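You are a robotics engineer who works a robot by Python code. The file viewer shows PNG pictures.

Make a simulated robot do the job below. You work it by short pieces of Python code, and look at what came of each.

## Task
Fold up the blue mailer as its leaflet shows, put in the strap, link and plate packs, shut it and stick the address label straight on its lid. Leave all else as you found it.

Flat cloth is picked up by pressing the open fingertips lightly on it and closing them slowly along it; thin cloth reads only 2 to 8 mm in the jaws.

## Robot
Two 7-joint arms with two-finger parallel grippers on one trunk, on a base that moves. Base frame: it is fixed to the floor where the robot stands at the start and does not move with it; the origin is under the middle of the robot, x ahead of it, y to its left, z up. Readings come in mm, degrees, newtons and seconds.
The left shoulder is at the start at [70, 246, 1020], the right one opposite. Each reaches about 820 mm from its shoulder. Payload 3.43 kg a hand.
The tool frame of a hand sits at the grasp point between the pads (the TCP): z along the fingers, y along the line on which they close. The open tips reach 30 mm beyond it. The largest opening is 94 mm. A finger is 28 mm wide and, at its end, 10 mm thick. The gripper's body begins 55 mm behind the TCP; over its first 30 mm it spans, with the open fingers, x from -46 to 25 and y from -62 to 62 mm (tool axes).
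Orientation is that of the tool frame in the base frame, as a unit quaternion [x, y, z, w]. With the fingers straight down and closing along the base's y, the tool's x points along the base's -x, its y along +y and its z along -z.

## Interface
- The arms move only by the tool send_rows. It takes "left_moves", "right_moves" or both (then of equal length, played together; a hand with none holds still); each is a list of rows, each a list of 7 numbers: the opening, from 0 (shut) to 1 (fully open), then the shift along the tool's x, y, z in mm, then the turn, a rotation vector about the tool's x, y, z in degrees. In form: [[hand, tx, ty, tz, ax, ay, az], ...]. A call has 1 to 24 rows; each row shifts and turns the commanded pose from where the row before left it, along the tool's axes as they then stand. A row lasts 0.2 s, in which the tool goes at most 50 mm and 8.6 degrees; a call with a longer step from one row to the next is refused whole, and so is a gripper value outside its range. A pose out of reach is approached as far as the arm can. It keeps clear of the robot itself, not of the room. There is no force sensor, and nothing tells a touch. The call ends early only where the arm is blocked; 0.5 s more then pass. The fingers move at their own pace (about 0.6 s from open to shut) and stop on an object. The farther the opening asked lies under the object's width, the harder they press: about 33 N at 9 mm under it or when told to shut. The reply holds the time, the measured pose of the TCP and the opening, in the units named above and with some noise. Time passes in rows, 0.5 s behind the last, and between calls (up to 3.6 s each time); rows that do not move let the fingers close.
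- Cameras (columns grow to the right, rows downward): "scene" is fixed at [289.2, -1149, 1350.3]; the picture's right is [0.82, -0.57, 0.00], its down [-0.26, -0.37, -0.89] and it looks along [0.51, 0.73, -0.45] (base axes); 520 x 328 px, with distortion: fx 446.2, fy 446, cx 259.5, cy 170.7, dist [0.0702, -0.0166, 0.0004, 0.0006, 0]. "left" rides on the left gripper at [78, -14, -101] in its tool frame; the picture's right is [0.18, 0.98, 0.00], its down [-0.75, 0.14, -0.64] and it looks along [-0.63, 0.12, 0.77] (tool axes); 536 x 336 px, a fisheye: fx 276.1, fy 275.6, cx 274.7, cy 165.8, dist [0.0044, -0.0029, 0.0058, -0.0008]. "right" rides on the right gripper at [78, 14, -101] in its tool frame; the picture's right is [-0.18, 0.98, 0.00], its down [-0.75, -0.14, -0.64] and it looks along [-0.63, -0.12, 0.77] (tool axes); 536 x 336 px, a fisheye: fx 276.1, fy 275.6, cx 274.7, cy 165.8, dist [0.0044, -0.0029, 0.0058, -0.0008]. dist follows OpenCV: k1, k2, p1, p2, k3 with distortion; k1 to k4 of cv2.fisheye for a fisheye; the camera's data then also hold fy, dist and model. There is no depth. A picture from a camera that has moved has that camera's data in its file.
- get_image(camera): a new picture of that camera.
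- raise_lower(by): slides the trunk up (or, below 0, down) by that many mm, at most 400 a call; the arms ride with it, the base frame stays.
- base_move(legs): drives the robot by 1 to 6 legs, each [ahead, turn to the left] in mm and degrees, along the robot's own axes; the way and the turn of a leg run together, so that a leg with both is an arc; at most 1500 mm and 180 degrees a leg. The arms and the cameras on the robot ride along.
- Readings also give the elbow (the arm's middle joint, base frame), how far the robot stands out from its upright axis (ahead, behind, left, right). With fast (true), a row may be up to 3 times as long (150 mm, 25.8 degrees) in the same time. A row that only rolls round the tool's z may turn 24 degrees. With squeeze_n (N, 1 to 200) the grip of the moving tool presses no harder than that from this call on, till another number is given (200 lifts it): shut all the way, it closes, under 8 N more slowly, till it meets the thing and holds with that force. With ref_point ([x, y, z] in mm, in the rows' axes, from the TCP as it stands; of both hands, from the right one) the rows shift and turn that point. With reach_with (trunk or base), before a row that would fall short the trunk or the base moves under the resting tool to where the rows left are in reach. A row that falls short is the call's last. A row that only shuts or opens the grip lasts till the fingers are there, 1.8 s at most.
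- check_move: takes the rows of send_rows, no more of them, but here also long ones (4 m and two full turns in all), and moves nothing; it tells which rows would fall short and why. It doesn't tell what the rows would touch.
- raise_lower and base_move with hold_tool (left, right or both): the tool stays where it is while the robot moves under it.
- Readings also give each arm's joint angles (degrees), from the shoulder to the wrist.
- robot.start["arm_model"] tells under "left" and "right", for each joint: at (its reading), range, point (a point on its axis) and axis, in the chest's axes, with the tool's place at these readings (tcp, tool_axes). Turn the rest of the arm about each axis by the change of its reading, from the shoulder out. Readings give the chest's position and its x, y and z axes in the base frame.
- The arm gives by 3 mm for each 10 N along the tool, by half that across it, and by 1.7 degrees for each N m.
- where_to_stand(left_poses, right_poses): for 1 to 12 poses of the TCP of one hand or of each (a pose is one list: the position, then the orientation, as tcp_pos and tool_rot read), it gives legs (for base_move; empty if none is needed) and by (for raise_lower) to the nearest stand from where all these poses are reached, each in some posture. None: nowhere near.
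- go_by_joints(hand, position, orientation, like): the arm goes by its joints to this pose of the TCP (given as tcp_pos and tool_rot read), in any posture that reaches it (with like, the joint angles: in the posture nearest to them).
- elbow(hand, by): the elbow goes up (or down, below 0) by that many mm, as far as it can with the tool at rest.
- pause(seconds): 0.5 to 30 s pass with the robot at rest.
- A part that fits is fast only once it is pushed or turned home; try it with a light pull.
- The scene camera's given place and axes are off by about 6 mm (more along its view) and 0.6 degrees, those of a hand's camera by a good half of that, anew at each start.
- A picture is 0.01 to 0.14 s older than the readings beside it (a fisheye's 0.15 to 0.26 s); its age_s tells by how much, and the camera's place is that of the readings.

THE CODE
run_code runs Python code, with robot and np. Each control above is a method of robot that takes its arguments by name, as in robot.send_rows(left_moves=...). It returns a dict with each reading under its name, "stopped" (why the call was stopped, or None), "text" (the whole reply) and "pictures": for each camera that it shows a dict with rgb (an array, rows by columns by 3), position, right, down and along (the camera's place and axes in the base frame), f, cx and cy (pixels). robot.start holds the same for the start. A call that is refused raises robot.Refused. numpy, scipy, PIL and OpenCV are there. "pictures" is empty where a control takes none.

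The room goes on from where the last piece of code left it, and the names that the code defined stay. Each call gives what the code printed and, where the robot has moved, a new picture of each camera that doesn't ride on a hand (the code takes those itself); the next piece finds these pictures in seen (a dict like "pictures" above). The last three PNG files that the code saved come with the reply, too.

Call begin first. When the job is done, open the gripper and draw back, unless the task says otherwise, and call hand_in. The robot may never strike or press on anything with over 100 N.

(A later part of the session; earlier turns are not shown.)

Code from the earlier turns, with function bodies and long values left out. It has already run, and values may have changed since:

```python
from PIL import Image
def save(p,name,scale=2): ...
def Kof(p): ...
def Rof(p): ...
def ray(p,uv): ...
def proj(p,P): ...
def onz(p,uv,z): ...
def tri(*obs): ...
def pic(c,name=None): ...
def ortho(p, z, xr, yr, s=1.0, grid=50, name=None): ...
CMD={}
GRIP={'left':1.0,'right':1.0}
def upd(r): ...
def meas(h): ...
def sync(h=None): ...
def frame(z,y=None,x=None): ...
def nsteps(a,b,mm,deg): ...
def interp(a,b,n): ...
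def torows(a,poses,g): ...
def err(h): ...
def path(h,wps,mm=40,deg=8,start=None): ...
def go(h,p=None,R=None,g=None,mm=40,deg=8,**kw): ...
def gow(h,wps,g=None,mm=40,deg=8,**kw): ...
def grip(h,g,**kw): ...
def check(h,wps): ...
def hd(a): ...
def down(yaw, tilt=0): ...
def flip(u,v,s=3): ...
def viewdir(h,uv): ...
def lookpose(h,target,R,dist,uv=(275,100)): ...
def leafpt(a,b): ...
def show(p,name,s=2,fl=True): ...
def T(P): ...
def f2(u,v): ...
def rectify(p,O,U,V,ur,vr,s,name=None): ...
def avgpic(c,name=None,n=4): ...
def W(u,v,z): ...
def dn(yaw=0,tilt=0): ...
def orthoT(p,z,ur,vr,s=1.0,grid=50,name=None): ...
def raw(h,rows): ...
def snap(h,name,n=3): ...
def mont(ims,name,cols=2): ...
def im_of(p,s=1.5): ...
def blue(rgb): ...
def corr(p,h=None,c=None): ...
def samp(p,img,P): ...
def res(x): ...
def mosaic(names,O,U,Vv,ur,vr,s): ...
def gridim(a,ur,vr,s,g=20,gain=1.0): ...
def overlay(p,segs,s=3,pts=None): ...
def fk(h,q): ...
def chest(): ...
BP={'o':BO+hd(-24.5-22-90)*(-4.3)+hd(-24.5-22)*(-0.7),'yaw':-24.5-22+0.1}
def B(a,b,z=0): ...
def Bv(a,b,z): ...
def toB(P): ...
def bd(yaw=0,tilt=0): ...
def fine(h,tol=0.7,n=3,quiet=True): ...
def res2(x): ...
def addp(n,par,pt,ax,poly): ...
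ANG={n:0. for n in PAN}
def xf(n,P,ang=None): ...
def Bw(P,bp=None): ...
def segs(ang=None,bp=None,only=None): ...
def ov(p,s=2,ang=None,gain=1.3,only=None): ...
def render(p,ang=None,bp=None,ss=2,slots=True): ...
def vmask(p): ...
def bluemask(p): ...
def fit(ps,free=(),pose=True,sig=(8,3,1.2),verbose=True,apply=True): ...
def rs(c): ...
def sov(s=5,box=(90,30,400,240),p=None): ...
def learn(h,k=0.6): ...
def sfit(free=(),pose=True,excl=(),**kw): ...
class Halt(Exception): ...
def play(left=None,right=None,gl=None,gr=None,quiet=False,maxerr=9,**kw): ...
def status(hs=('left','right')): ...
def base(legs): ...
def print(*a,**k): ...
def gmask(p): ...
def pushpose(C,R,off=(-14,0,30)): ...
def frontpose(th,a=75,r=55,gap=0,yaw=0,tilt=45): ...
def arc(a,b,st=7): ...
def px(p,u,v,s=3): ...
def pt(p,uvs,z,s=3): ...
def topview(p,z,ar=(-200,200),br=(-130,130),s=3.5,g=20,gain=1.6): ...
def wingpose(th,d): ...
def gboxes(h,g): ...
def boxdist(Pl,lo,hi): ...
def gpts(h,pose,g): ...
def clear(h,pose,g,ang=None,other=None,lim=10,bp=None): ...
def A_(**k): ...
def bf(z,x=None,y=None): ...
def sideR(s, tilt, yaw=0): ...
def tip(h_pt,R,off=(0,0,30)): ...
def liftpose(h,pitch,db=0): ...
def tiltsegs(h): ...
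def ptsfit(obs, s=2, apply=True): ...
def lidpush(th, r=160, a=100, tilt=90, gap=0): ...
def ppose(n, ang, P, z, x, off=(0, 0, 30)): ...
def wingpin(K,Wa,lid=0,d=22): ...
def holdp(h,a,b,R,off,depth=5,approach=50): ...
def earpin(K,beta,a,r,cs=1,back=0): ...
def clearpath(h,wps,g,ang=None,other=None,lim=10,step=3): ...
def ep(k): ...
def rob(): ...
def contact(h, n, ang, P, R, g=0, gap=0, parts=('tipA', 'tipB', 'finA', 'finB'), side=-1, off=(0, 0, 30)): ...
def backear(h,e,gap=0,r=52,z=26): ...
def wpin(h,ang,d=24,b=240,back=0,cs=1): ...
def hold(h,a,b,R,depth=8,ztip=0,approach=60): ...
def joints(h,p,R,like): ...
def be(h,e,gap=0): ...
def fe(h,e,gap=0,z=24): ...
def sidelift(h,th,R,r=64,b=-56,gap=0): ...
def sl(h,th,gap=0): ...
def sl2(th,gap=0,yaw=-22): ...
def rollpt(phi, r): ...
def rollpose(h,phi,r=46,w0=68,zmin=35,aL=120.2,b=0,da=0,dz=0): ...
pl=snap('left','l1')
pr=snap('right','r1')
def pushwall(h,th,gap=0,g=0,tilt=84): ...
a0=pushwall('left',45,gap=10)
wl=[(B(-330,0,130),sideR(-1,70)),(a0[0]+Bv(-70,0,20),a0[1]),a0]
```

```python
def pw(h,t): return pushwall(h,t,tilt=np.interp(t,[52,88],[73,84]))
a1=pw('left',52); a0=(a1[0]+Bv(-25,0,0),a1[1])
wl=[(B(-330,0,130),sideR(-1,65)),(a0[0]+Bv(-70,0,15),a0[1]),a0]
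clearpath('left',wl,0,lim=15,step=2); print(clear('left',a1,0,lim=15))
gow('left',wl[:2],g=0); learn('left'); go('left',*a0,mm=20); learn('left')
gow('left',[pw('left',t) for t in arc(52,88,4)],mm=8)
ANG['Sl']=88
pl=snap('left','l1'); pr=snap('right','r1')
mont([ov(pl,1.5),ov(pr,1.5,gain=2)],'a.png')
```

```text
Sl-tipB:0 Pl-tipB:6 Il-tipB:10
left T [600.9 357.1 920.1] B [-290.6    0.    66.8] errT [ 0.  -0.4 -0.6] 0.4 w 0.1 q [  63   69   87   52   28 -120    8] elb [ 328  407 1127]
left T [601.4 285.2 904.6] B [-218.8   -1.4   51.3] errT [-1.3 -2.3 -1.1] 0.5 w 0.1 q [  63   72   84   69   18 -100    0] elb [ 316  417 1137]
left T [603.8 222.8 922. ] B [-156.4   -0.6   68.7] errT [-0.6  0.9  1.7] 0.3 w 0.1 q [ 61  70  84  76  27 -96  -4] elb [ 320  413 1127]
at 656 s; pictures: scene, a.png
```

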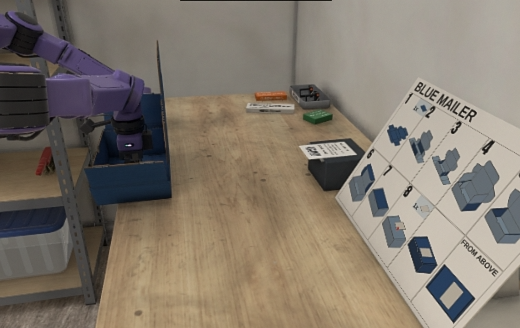

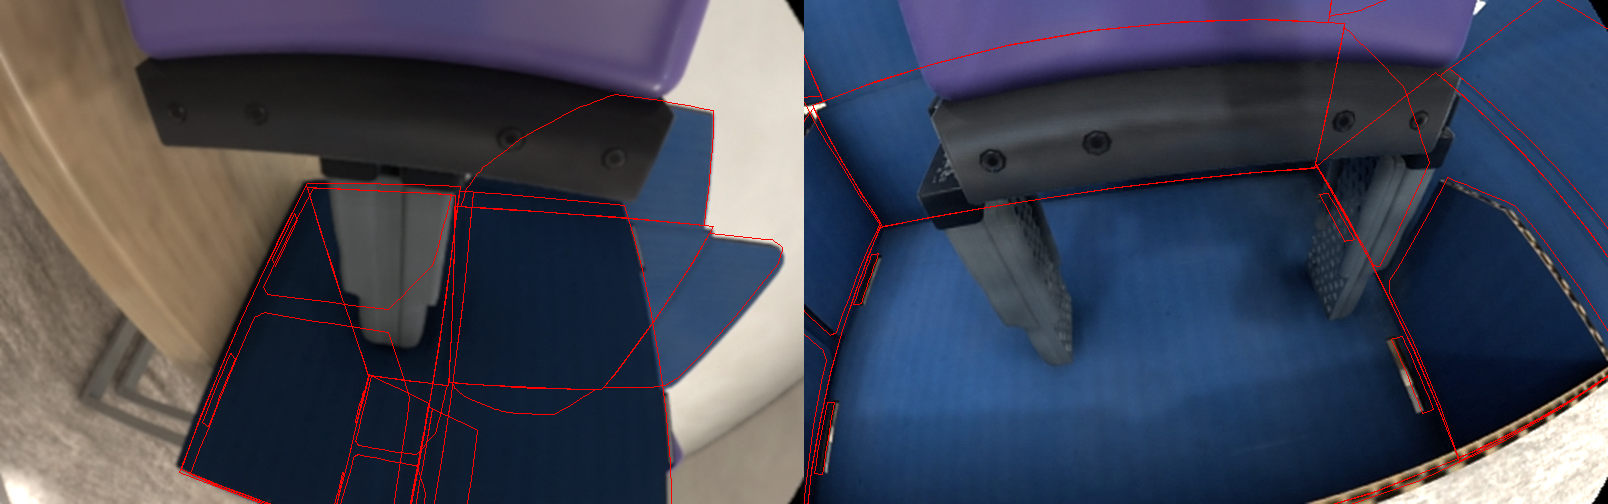

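```python
def openwall(h,aL=121.5):
    s=1 if h=='right' else -1; ps=[];gs=[]
    for w in np.linspace(8,68,7):
        t=np.interp(w,[8,68],[85,88]); y=np.array([-np.cos(np.radians(t)),np.sin(np.radians(t))]); M=np.array([aL,65.])+y*w/2
        ps.append(tip((s*M[0],0,M[1]),sideR(s,t))); gs.append(w/94)
    play(**{h:ps,'g'+h[0]:gs})
openwall('left')
rp=[rollpose('left',f,aL=120.7) for f in arc(5,90,4)]
play(left=[r[0] for r in rp],gl=[68/94]*len(rp))
ANG.update(Sl=90,Pl=45,Il=45)
pl=snap('left','l1'); pr=snap('right','r1')
mont([ov(pl,1.5,gain=1.6),ov(pr,1.5,gain=2)],'a.png'); sov(5,box=(60,30,260,240)).save('s.png')
```

```text
left T [603.  218.3 953.8] B [-151.9   -1.5  100.5] errT [-1.5  1.5  0.5] 0.5 w 67.6 q [ 61  73  88  80  29 -97  -1] elb [ 314  417 1129]
left T [604.3 182.2 941.7] B [-115.8   -1.    88.4] errT [-1.1  1.9  0.9] 0.2 w 68.0 q [ 82  78  83 105 -36 -71  33] elb [ 304  426 1171]
at 664 s; pictures: scene, a.png, s.png
```

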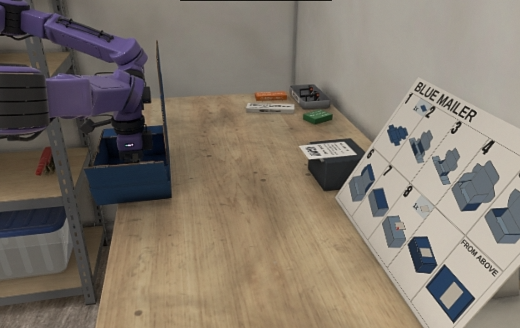

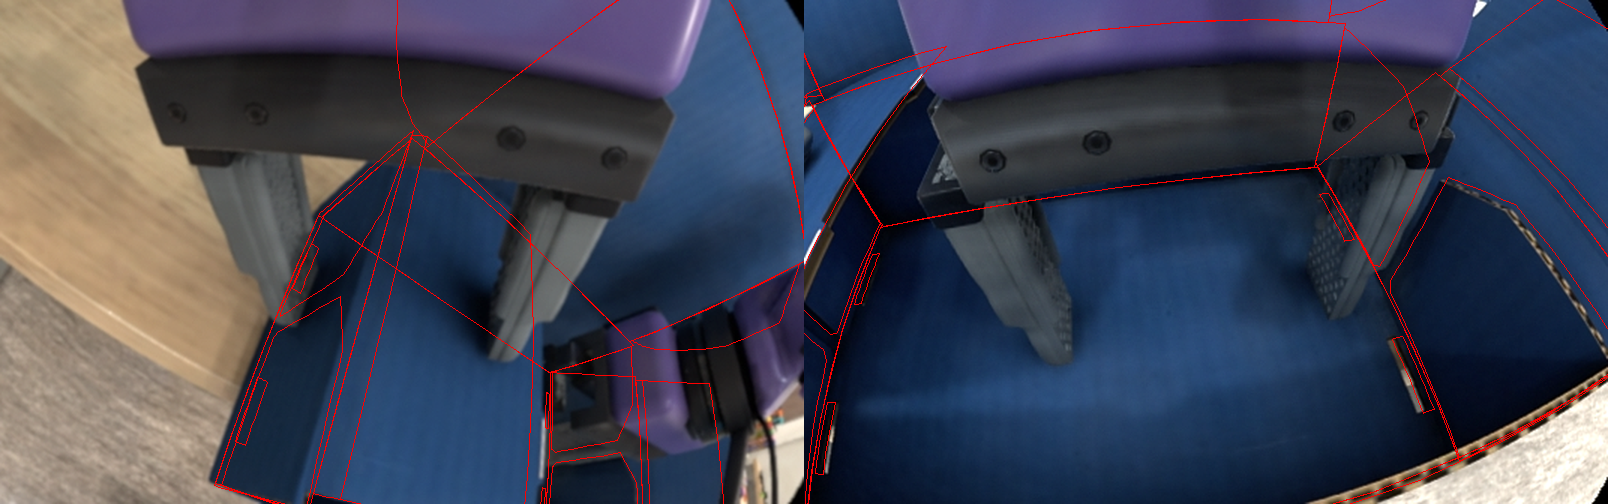

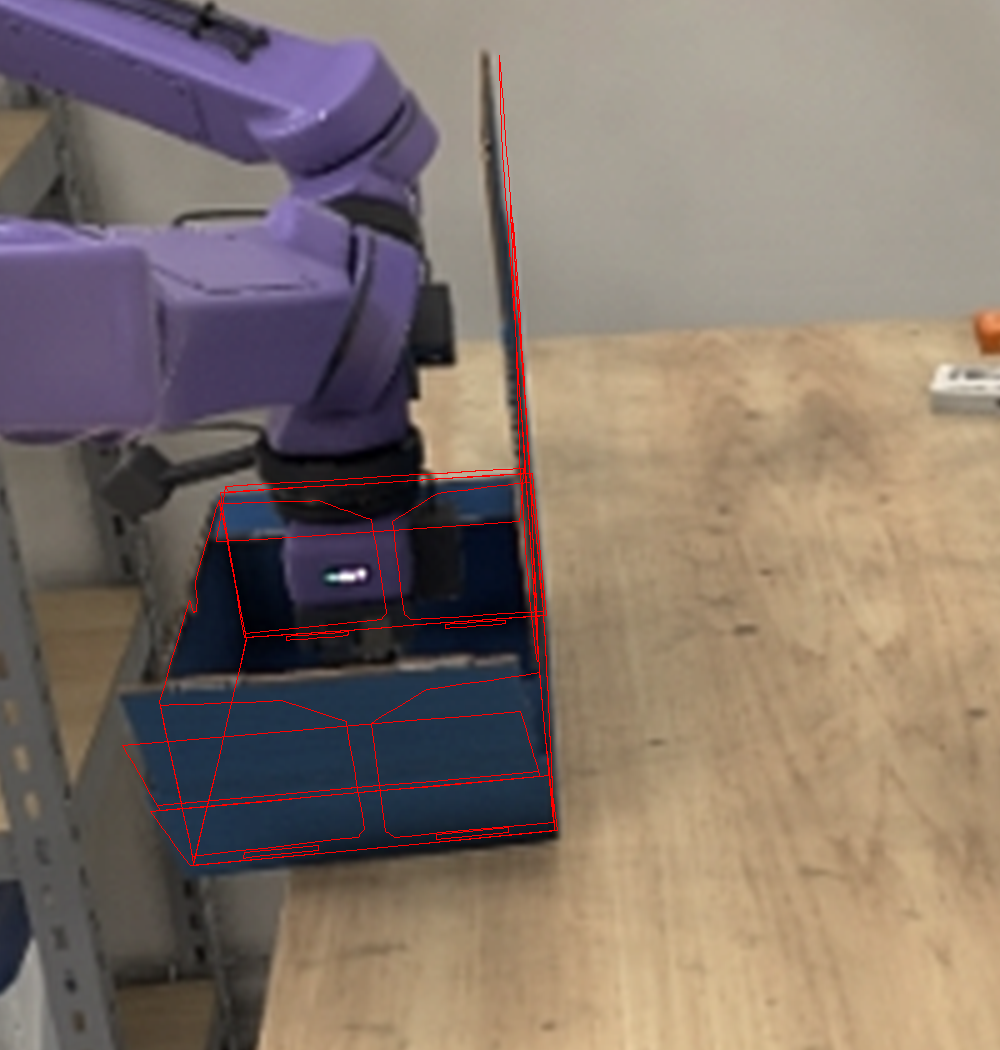

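```python
def roll2(h,f0,f1,aL,**kw):
    rp=[rollpose(h,f,aL=120.7,da=aL-120.7,**kw) for f in np.arange(f0,f1+.1,3)]
    gs=[]; last=GRIP[h]
    for r in rp:
        if last-r[1]>=3.3/94: last=r[1]
        gs.append(last)
    gs=[GRIP[h]]+gs[:-1]+[gs[-1]]; ps=[r[0] for r in rp]+[rp[-1][0]]
    play(**{h:ps,'g'+h[0]:gs})
roll2('left',93,150,118.2)
ANG.update(Sl=90,Pl=75,Il=75)
pl=snap('left','l1'); pr=snap('right','r1')
mont([ov(pl,1.5,gain=1.8),ov(pr,1.5,gain=2)],'a.png'); status()
```

```text
left T [604.2 177.7 920.4] B [-111.2   -1.3   67.1] errT [-1.3  2.2 -0.9] 0.1 w 36.6 q [ 86  70  81 111 -62 -83  63] elb [ 339  411 1177]
left T [604.2 177.7 920.4] B [-111.2   -1.3   67.1] errT [-1.3  2.2 -0.9] 0.1 w 36.6 q [ 86  70  81 111 -62 -83  63] elb [ 339  411 1177]
right T [612.3  22.1 882.8] B [44.5  2.8 29.5] errT [-0.7 -1.1  7.5] 0.2 w 94.1 q [ 85  -6  75  68 -63 -89  99] elb [ 500 -280 1158]
at 669 s; pictures: scene, a.png
```

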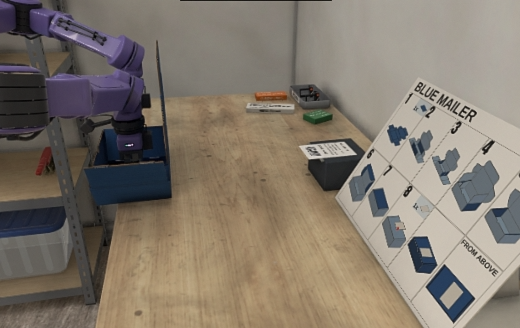

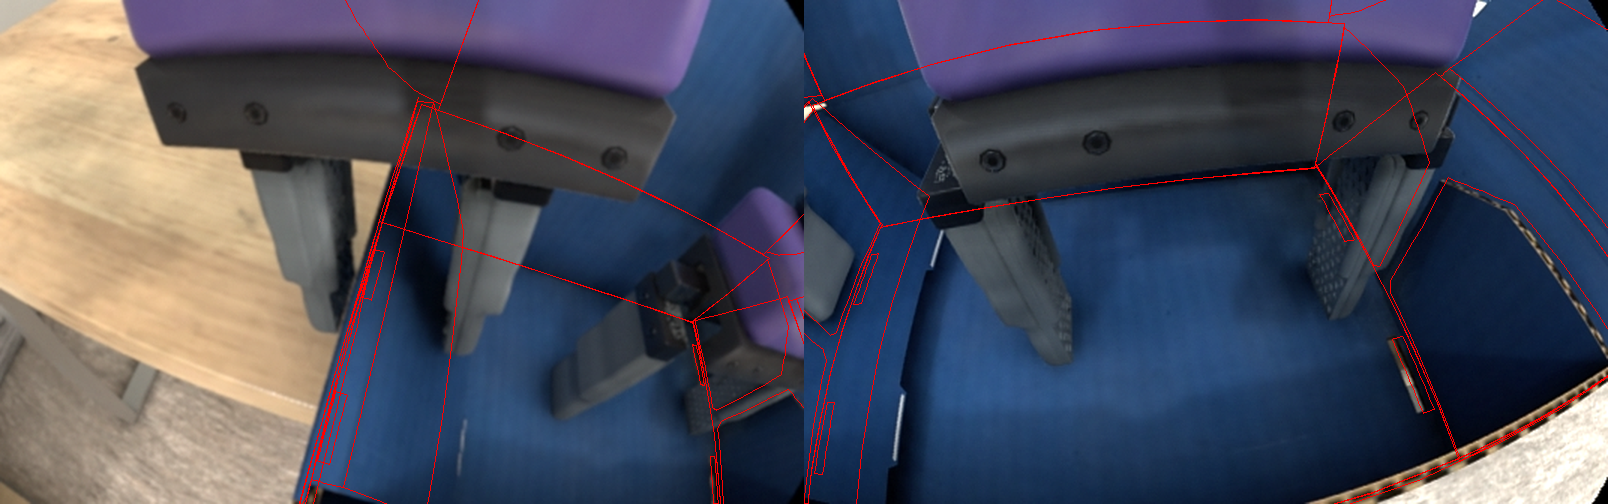

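```python
roll2('left',153,180,118.2)
pr0=snap('right','r0')
grip('left',0)
ANG.update(Sl=90,Pl=90,Il=90)
pl=snap('left','l1'); pr=snap('right','r1')
mont([ov(pl,1.5,gain=1.8),ov(pr,1.5,gain=2),im_of(pr0),im_of(pr)],'a.png'); status()
```

```text
left T [604.6 178.2 918.4] B [-111.7   -0.8   65.1] errT [-0.8 -1.7  0.1] 2.7 w 22.4 q [ 89  66  78 112 -67 -90  74] elb [ 359  403 1182]
left T [604.7 178.2 918.5] B [-111.8   -0.7   65.2] errT [-0.7 -1.6  0.2] 2.6 w 22.3 q [ 89  66  78 112 -67 -91  74] elb [ 359  403 1182]
left T [604.7 178.2 918.5] B [-111.8   -0.7   65.2] errT [-0.7 -1.6  0.2] 2.6 w 22.4 q [ 89  66  78 112 -67 -91  74] elb [ 359  403 1182]
right T [612.3  22.1 882.8] B [44.5  2.8 29.5] errT [-0.7 -1.1  7.5] 0.2 w 94.1 q [ 85  -6  75  68 -63 -89  99] elb [ 500 -282 1159]
at 674 s; pictures: scene, a.png
```

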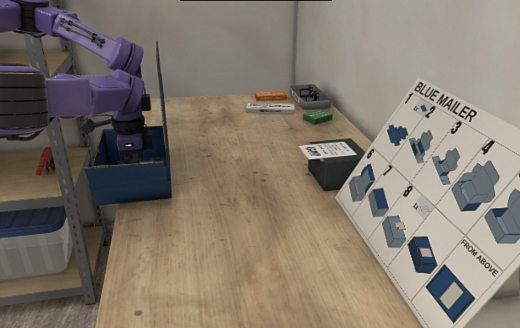

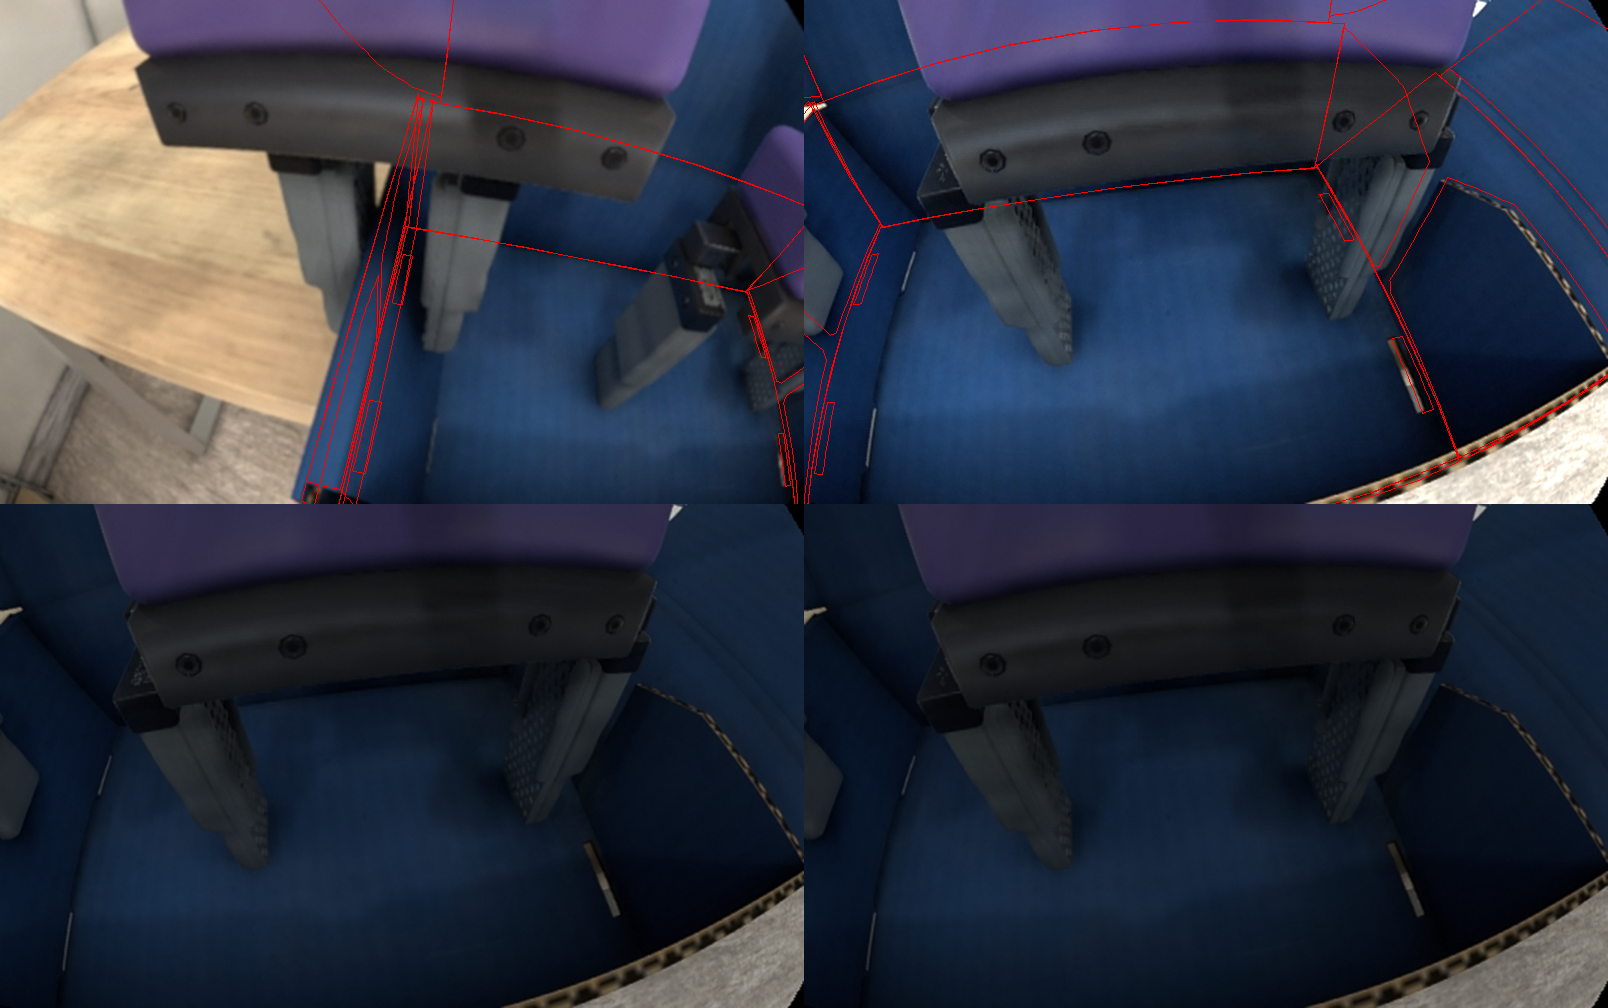

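```python
print(pt(pr,[(104,272),(67,437)],0,s=1.5))
def rerr(h): 
    d=(meas(h)[1]*CMD[h][1].inv()).as_rotvec(degrees=True); return np.array([d@Bv(1,0,0),d@Bv(0,1,0),d[2]]).round(1)
print(rerr('left'))
def vpose(h,w,z,aL=118.5,t=0,b=0):
    s=1 if h=='right' else -1; y=np.array([-np.cos(np.radians(t)),np.sin(np.radians(t))]); M=np.array([aL,z])+y*w/2
    return tip((s*M[0],b,M[1]),sideR(s,t))
ws=[26,32,38,44,44]
play(left=[vpose('left',w,35) for w in ws],gl=[w/94 for w in ws])
go('left',*vpose('left',44,7),mm=8)
pl=snap('left','l1'); pr=snap('right','r1')
mont([ov(pl,1.5,gain=1.8),ov(pr,1.5,gain=2)],'a.png')
```

```text
[[-87.4  40.5   0. ]
 [-87.5 -38.8   0. ]]
[-0.1 -2.6 -0. ]
left T [605.3 166.8 917.9] B [-100.4   -0.5   64.6] errT [-0.6  3.9 -0.4] 0.1 w 45.2 q [ 90  63  76 112 -68 -92  78] elb [ 371  395 1182]
left T [606.6 167.6 890.8] B [-101.1    0.9   37.5] errT [0.8 4.6 0.5] 0.3 w 45.5 q [ 90  61  74 111 -70 -89  77] elb [ 377  392 1173]
at 677 s; pictures: scene, a.png
```

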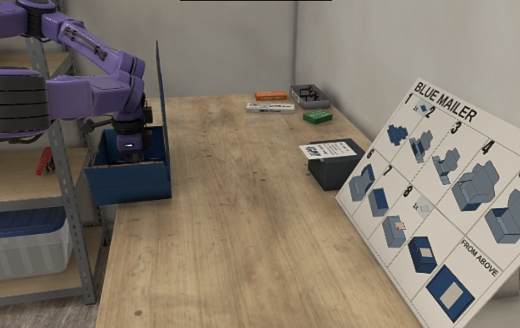

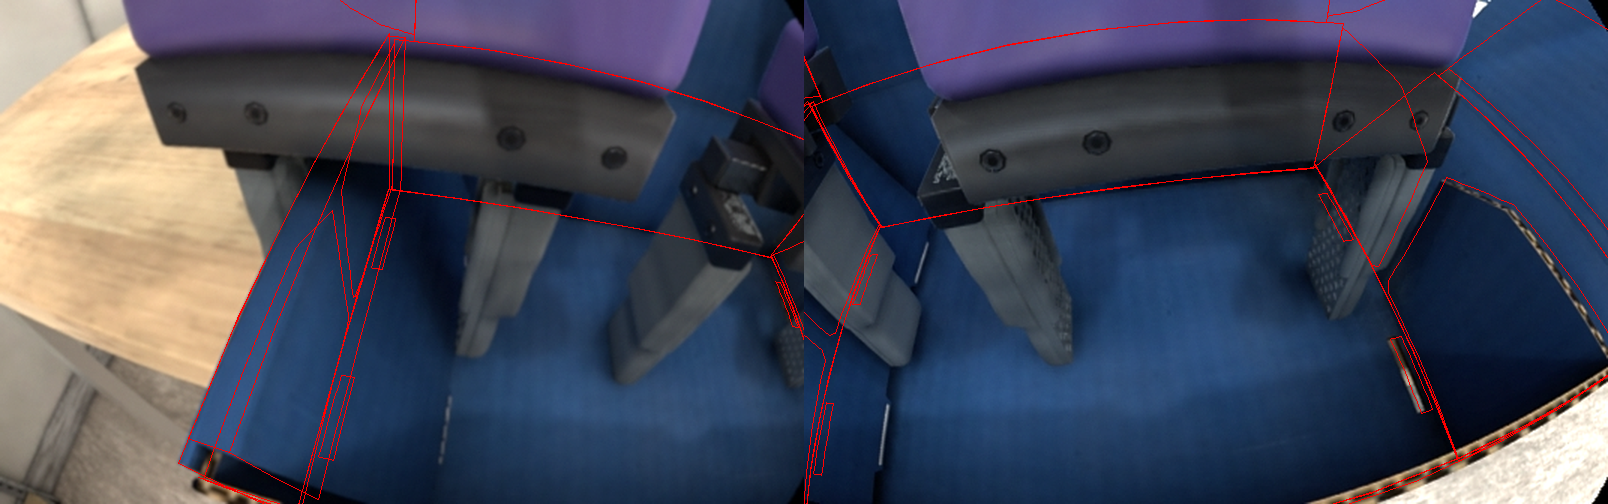

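```python
ws=[44,40,36,32,28,24,20,16,12,9,9]
gs=[44]+ws[:-1]
play(left=[vpose('left',w,7,aL=117) for w in ws],gl=[w/94 for w in gs]); print(rerr('left'))
grip('left',0); print(rerr('left'))
pl=snap('left','l1'); pr=snap('right','r1')
mont([ov(pl,1.5,gain=1.8),ov(pr,1.5,gain=2)],'a.png')
```

```text
left T [605.9 178.2 892.1] B [-111.7    0.4   38.8] errT [ 0.4 -0.8  1.8] 0.9 w 16.1 q [ 90  64  73 111 -69 -88  74] elb [ 366  397 1172]
[-0.  -0.9  0.1]
left T [605.9 178.1 892.1] B [-111.6    0.4   38.8] errT [ 0.4 -0.9  1.8] 0.6 w 15.3 q [ 90  64  73 111 -70 -88  75] elb [ 367  400 1172]
[ 0.1 -0.6  0.1]
at 681 s; pictures: scene, a.png
```

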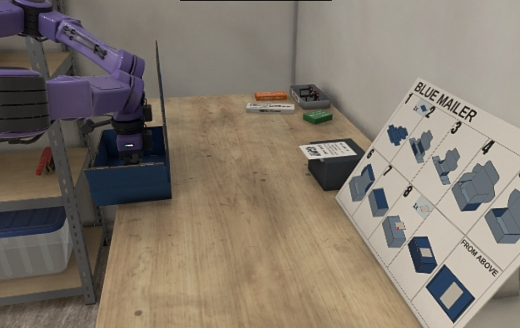

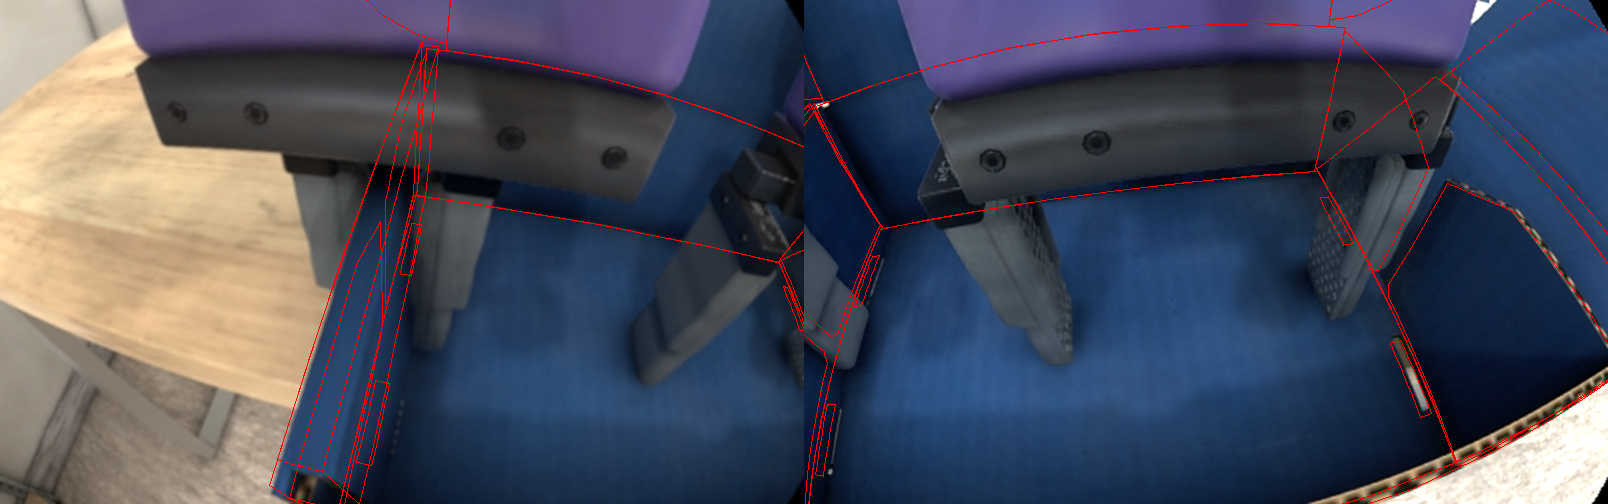

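```python
grip('left',22/94)
go('left',CMD['left'][0]+Bv(0,0,-3),mm=3)
grip('left',0); print(rerr('left'))
pl=snap('left','l1'); pr=snap('right','r1')
def zoom(p,box,s=6,gain=2.2):
    a=(p['rgb'][::-1,::-1].astype(float)*gain).clip(0,255).astype(np.uint8); x0,y0,x1,y1=box
    return Image.fromarray(a[y0:y1,x0:x1]).resize(((x1-x0)*s,(y1-y0)*s),Image.LANCZOS)
mont([zoom(pl,(170,160,330,336),5),zoom(pr,(0,140,160,330),5)],'a.png')
```

```text
left T [606.  179.6 889.9] B [-113.1    0.6   36.6] errT [ 0.5  0.6 -0.4] 0.4 w 22.2 q [ 90  64  73 111 -70 -88  75] elb [ 367  400 1174]
left T [604.5 180.  886.6] B [-113.5   -0.9   33.3] errT [-1.   1.  -0.7] 0.4 w 22.2 q [ 90  64  73 111 -71 -88  74] elb [ 367  400 1174]
left T [604.6 180.9 886.4] B [-114.5   -0.8   33.1] errT [-0.8  1.9 -0.9] 0.4 w 13.1 q [ 90  64  73 111 -71 -88  75] elb [ 366  398 1174]
[ 0.2  0.  -0.3]
at 684 s; pictures: scene, a.png
```

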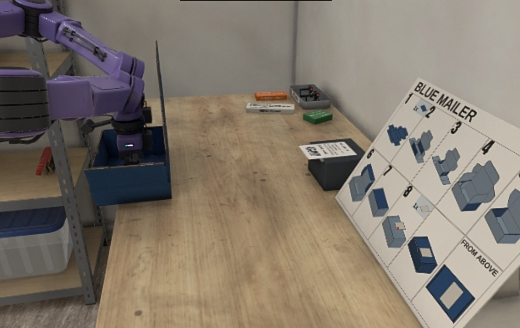

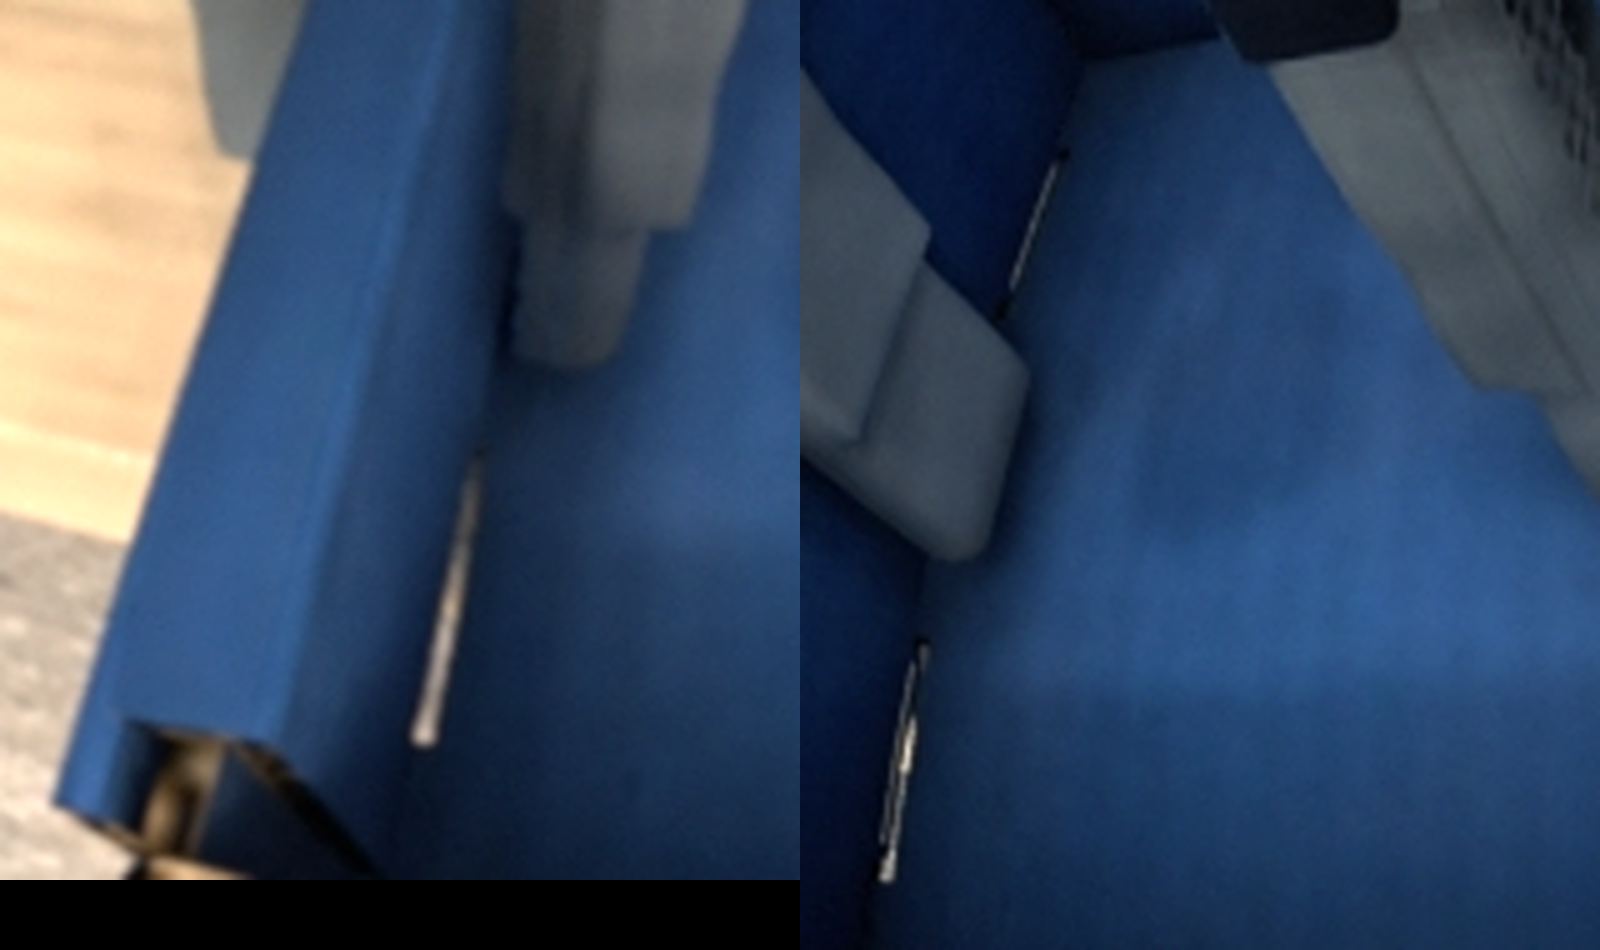

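```python
grip('left',34/94)
go('left',CMD['left'][0]+Bv(0,0,95),mm=15)
go('left',B(-125,0,150),g=1)
pl=snap('left','l1'); pr=snap('right','r1')
mont([ov(pl,1.5,gain=1.8),ov(pr,1.5,gain=2),zoom(pl,(170,160,370,336),3),zoom(pr,(0,140,200,330),3)],'a.png')
```

```text
left T [605.1 180.7 886.9] B [-114.2   -0.4   33.6] errT [-0.4  1.7 -0.4] 0.3 w 34.0 q [ 90  64  73 111 -71 -88  75] elb [ 366  398 1174]
left T [605.  180.5 980.6] B [-114.    -0.4  127.3] errT [-0.4  1.5 -1.7] 0.2 w 34.0 q [ 102   66   75  114  -55 -102   80] elb [ 354  402 1203]
left T [ 605.6  193.  1000.8] B [-126.5    0.5  147.5] errT [ 0.4  1.5 -2.5] 0.2 w 94.2 q [ 105   67   75  113  -52 -105   79] elb [ 350  406 1206]
at 689 s; pictures: scene, a.png
```

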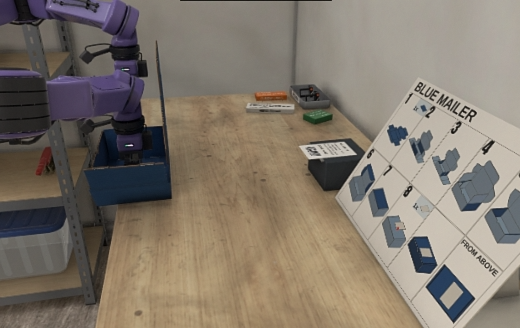

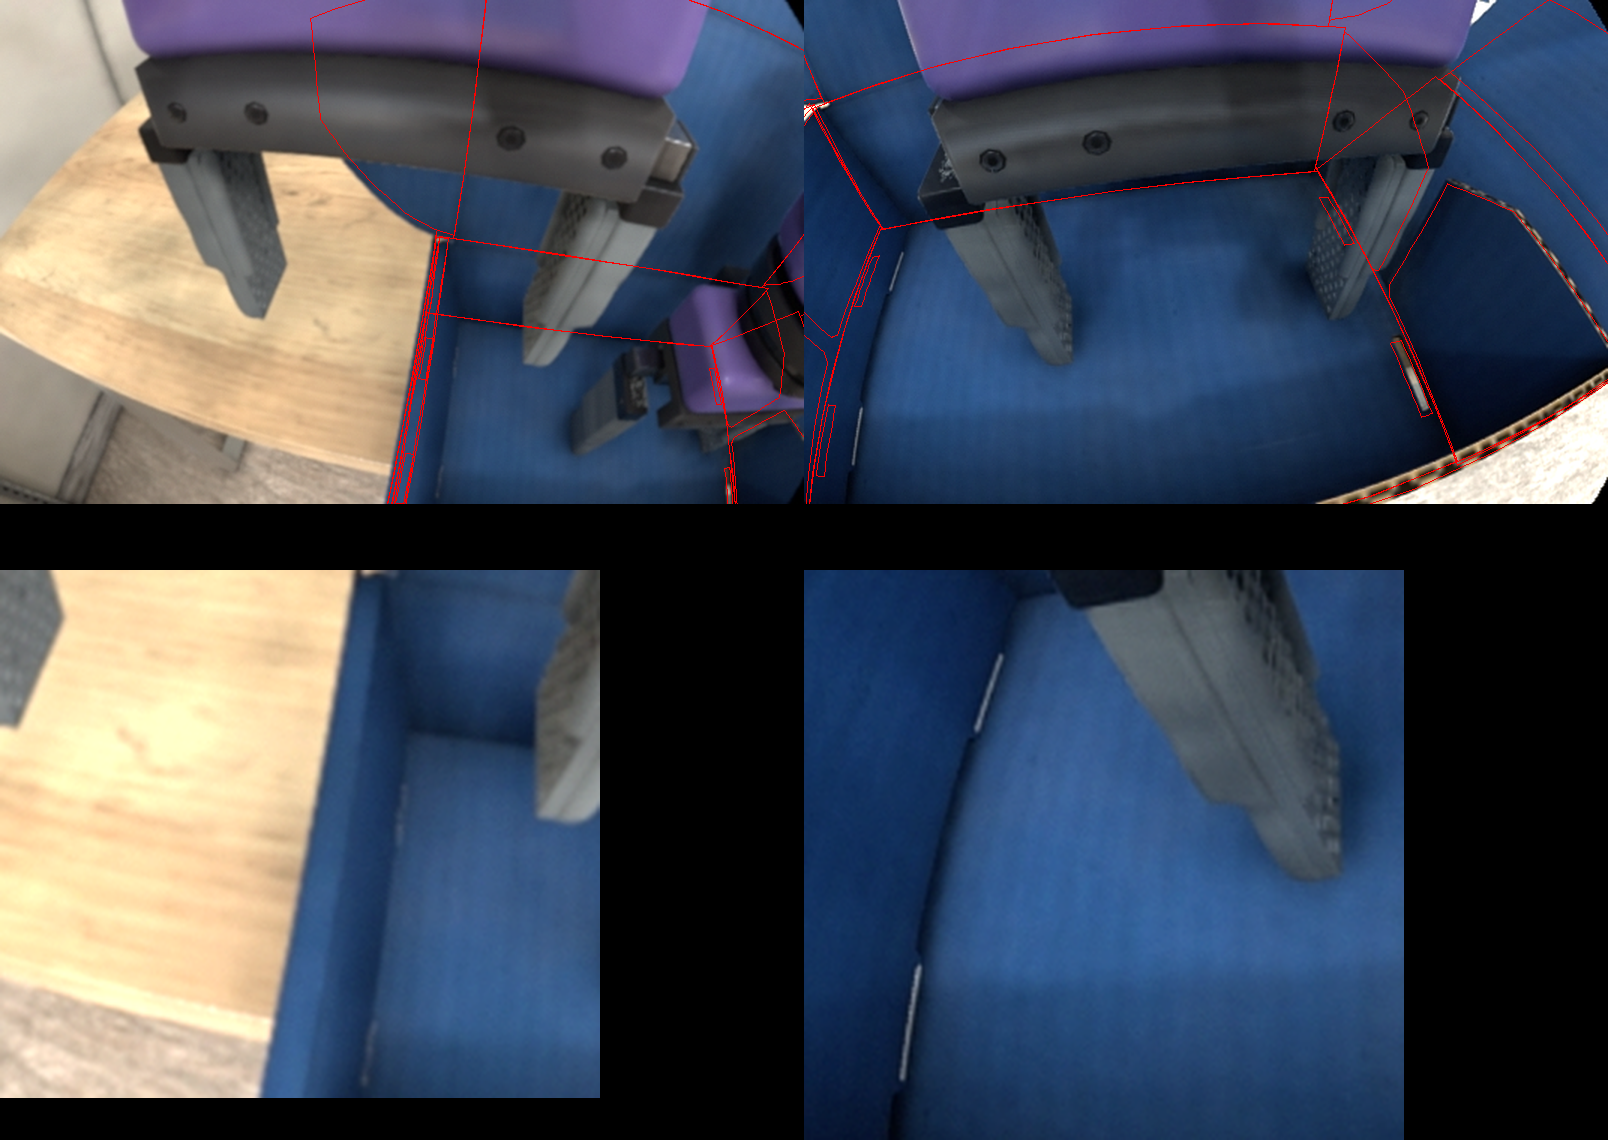

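```python
BP['o']=BP['o']+Bv(1.2,0,0)
def tabz(tag):
    p=snap('right','r_'+tag); return zoom(p,(0,150,110,330),4)
ims=[tabz('free')]
go('left',*vpose('left',40,100,aL=119),g=40/94)
go('left',*vpose('left',40,18,aL=119),mm=15)
ws=[36,32,28,24,20,16,13,13]; gs=[40]+ws[:-1]
play(left=[vpose('left',w,18,aL=119) for w in ws],gl=[w/94 for w in gs]); grip('left',0); print(rerr('left'))
ims.append(tabz('sq'))
go('left',CMD['left'][0]+Bv(0,0,-8),mm=2); print(rerr('left'))
ims.append(tabz('d8'))
mont(ims,'a.png',3)
```

```text
left T [605.5 166.5 981.4] B [-101.2   -0.3  128.1] errT [-0.4  2.2 -1.9] 0.3 w 40.5 q [ 101   64   76  114  -56 -101   82] elb [ 366  400 1199]
left T [605.3 166.4 899.4] B [-101.1   -0.5   46.1] errT [-0.5  2.1 -1.9] 0.2 w 40.8 q [ 94  62  71 112 -68 -89  77] elb [ 374  390 1179]
left T [604.1 178.8 900.7] B [-113.6   -1.3   47.4] errT [-1.4  1.1 -0.6] 0.3 w 15.2 q [ 94  64  71 112 -68 -88  75] elb [ 366  399 1175]
left T [605.  180.2 899.1] B [-115.    -0.4   45.8] errT [-0.5  2.5 -2.2] 0.1 w 12.7 q [ 94  64  70 112 -68 -89  75] elb [ 368  396 1179]
[ 0.1  0.  -0. ]
left T [605.1 180.1 899.1] B [-114.8   -0.3   45.8] errT [-0.4  2.3  5.8] 0.4 w 12.7 q [ 94  64  70 111 -68 -89  75] elb [ 370  398 1179]
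[ 0.2  0.3 -0.1]
at 698 s; pictures: scene, a.png
```

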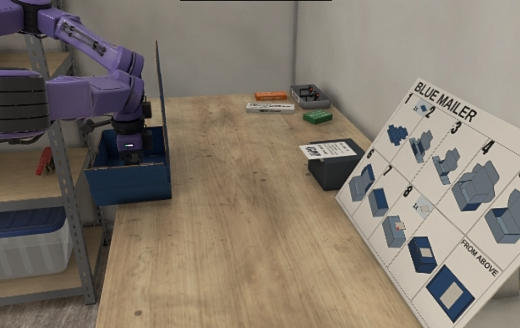

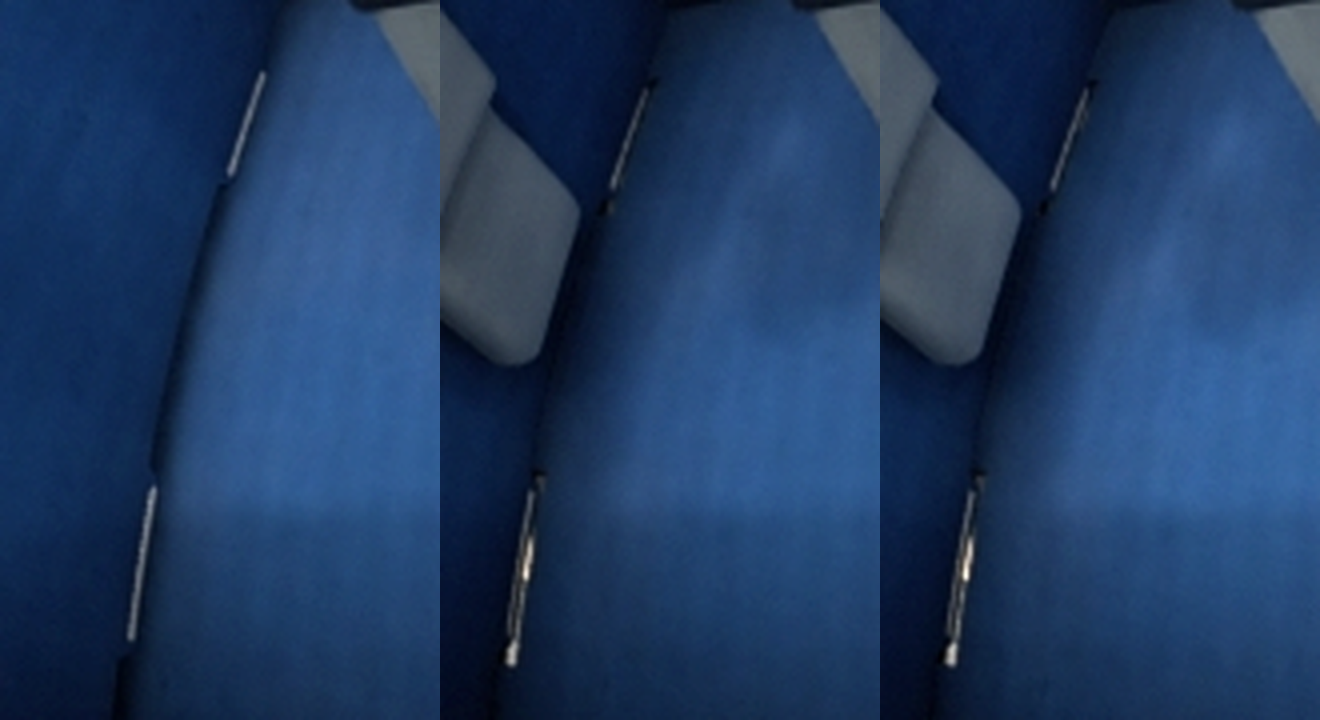

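```python
go('left',CMD['left'][0]+Bv(0,0,-3),mm=2)
ims=[]
for w in (7,10.5,14,17.5,21,25):
    grip('left',w/94); ims.append(tabz('w%d'%w))
mont([i.resize((330,540)) for i in ims],'a.png',3)
```

```text
STOPPED None
left T [605.2 180.  899.1] B [-114.7   -0.3   45.8] errT [-0.3  2.2  8.8] 0.4 w 12.7 q [ 94  63  70 111 -68 -89  75] elb [ 370  398 1179]
Traceback (most recent call last):
  File "code135", line 1, in <module>
    go('left',CMD['left'][0]+Bv(0,0,-3),mm=2)
    ~~^^^^^^^^^^^^^^^^^^^^^^^^^^^^^^^^^^^^^^^
  File "code4", line 58, in go
    return play(**{h:path(h,[(p,R)],mm,deg),'g'+h[0]:g},**kw)
  File "code38", line 23, in play
    print('STOPPED',r['stopped']); status(hs); raise Halt('stopped or far off')
                                               ^^^^^^^^^^^^^^^^^^^^^^^^^^^^^^^^
Halt: stopped or far off
at 699 s; pictures: scene
```

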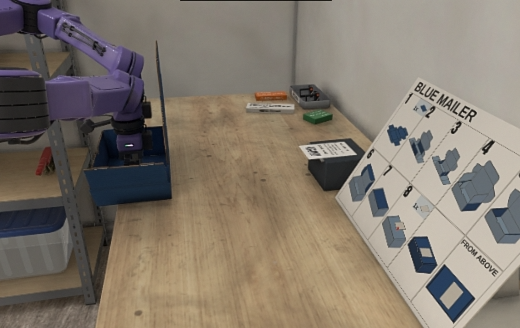

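```python
ims=[]
for w in (7,10.5,14,17.5,21,25):
    grip('left',w/94,maxerr=14); ims.append(tabz('w%d'%w))
mont([i.resize((330,540)) for i in ims],'a.png',3)
```

```text
left T [605.5 177.9 898.4] B [-112.7    0.    45.1] errT [0.  0.2 8.1] 0.4 w 13.2 q [ 94  63  70 111 -68 -88  75] elb [ 370  398 1179]
left T [604.8 179.7 896.6] B [-114.4   -0.6   43.3] errT [-0.7  1.9  6.3] 0.5 w 13.6 q [ 94  63  70 111 -69 -88  75] elb [ 373  396 1180]
left T [605.1 180.6 890.5] B [-115.3   -0.3   37.2] errT [-0.4  2.8  0.2] 0.2 w 14.6 q [ 93  63  70 111 -70 -87  75] elb [ 368  396 1177]
left T [605.7 178.3 889.4] B [-113.1    0.2   36.1] errT [ 0.2  0.6 -0.9] 0.3 w 17.5 q [ 93  63  70 111 -70 -87  75] elb [ 369  399 1177]
left T [605.1 179.1 888.8] B [-113.8   -0.3   35.5] errT [-0.4  1.3 -1.5] 0.2 w 20.5 q [ 93  63  70 111 -69 -87  75] elb [ 369  398 1177]
left T [605.2 178.8 888.7] B [-113.5   -0.3   35.4] errT [-0.3  1.  -1.6] 0.2 w 24.7 q [ 93  63  70 111 -69 -87  75] elb [ 369  398 1177]
at 706 s; pictures: scene, a.png
```

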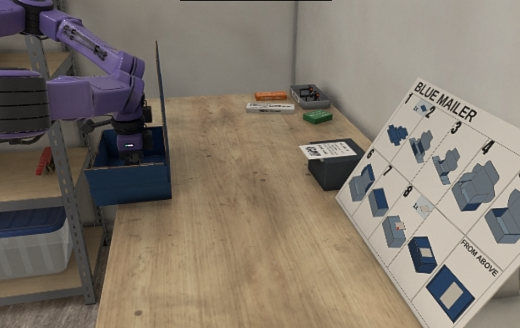

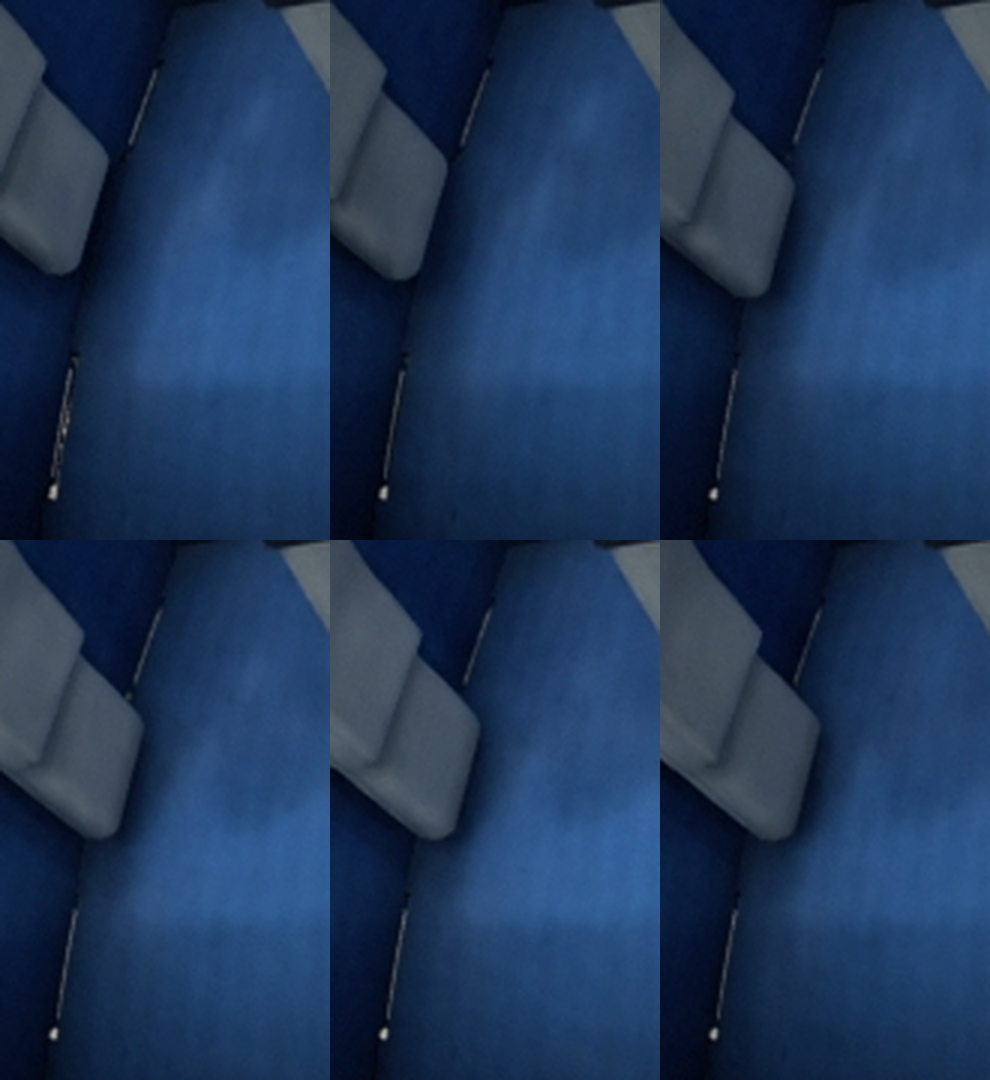

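```python
grip('left',34/94,quiet=True)
go('left',CMD['left'][0]+Bv(0,0,100),mm=15,quiet=True)
ims=[tabz('a')]
go('left',B(-115,5,135),bd(0),g=0,quiet=True); learn('left',1)
go('left',B(-115,5,120),mm=5); learn('left',0.8)
for z in (114,110,106,102,99):
    go('left',B(-115,5,z),mm=3,maxerr=16)
ims.append(tabz('b'))
pl=snap('left','l1')
go('left',B(-115,5,135),mm=6,maxerr=16)
ims.append(tabz('c'))
mont(ims,'a.png',3); ov(pl,2,gain=1.5).save('b.png')
```

```text
left T [610.5 179.3 974.7] B [-113.9    5.1  121.4] errT [ 0.1 -1.1  1.4] 0.0 w 0.0 q [  99   65   77  112  -57 -101   79] elb [ 363  401 1195]
left T [608.3 180.1 966.2] B [-114.7    2.9  112.9] errT [-2.1 -0.3 -1.1] 0.0 w 0.0 q [  98   65   76  112  -58 -100   78] elb [ 360  401 1197]
left T [610.4 181.9 963.8] B [-116.5    5.   110.5] errT [-0.   1.5  0.5] 0.0 w 0.0 q [ 98  65  76 112 -59 -99  78] elb [ 361  402 1192]
left T [610.2 179.1 963. ] B [-113.7    4.7  109.7] errT [-0.2 -1.3  3.7] 0.0 w 0.0 q [ 98  65  76 112 -59 -99  78] elb [ 362  400 1193]
left T [610.2 179.1 962.8] B [-113.7    4.7  109.5] errT [-0.2 -1.3  7.5] 0.4 w 0.0 q [ 98  65  76 112 -59 -99  78] elb [ 362  400 1193]
left T [609.7 180.9 962.1] B [-115.5    4.3  108.8] errT [-0.8  0.5  9.8] 0.5 w 0.0 q [ 98  65  76 112 -59 -98  78] elb [ 362  400 1193]
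left T [609.7 178.9 989.1] B [-113.6    4.2  135.8] errT [-0.7 -1.5  0.8] 0.2 w 0.0 q [ 102   65   76  113  -54 -102   80] elb [ 357  401 1205]
at 717 s; pictures: scene, a.png, b.png
```

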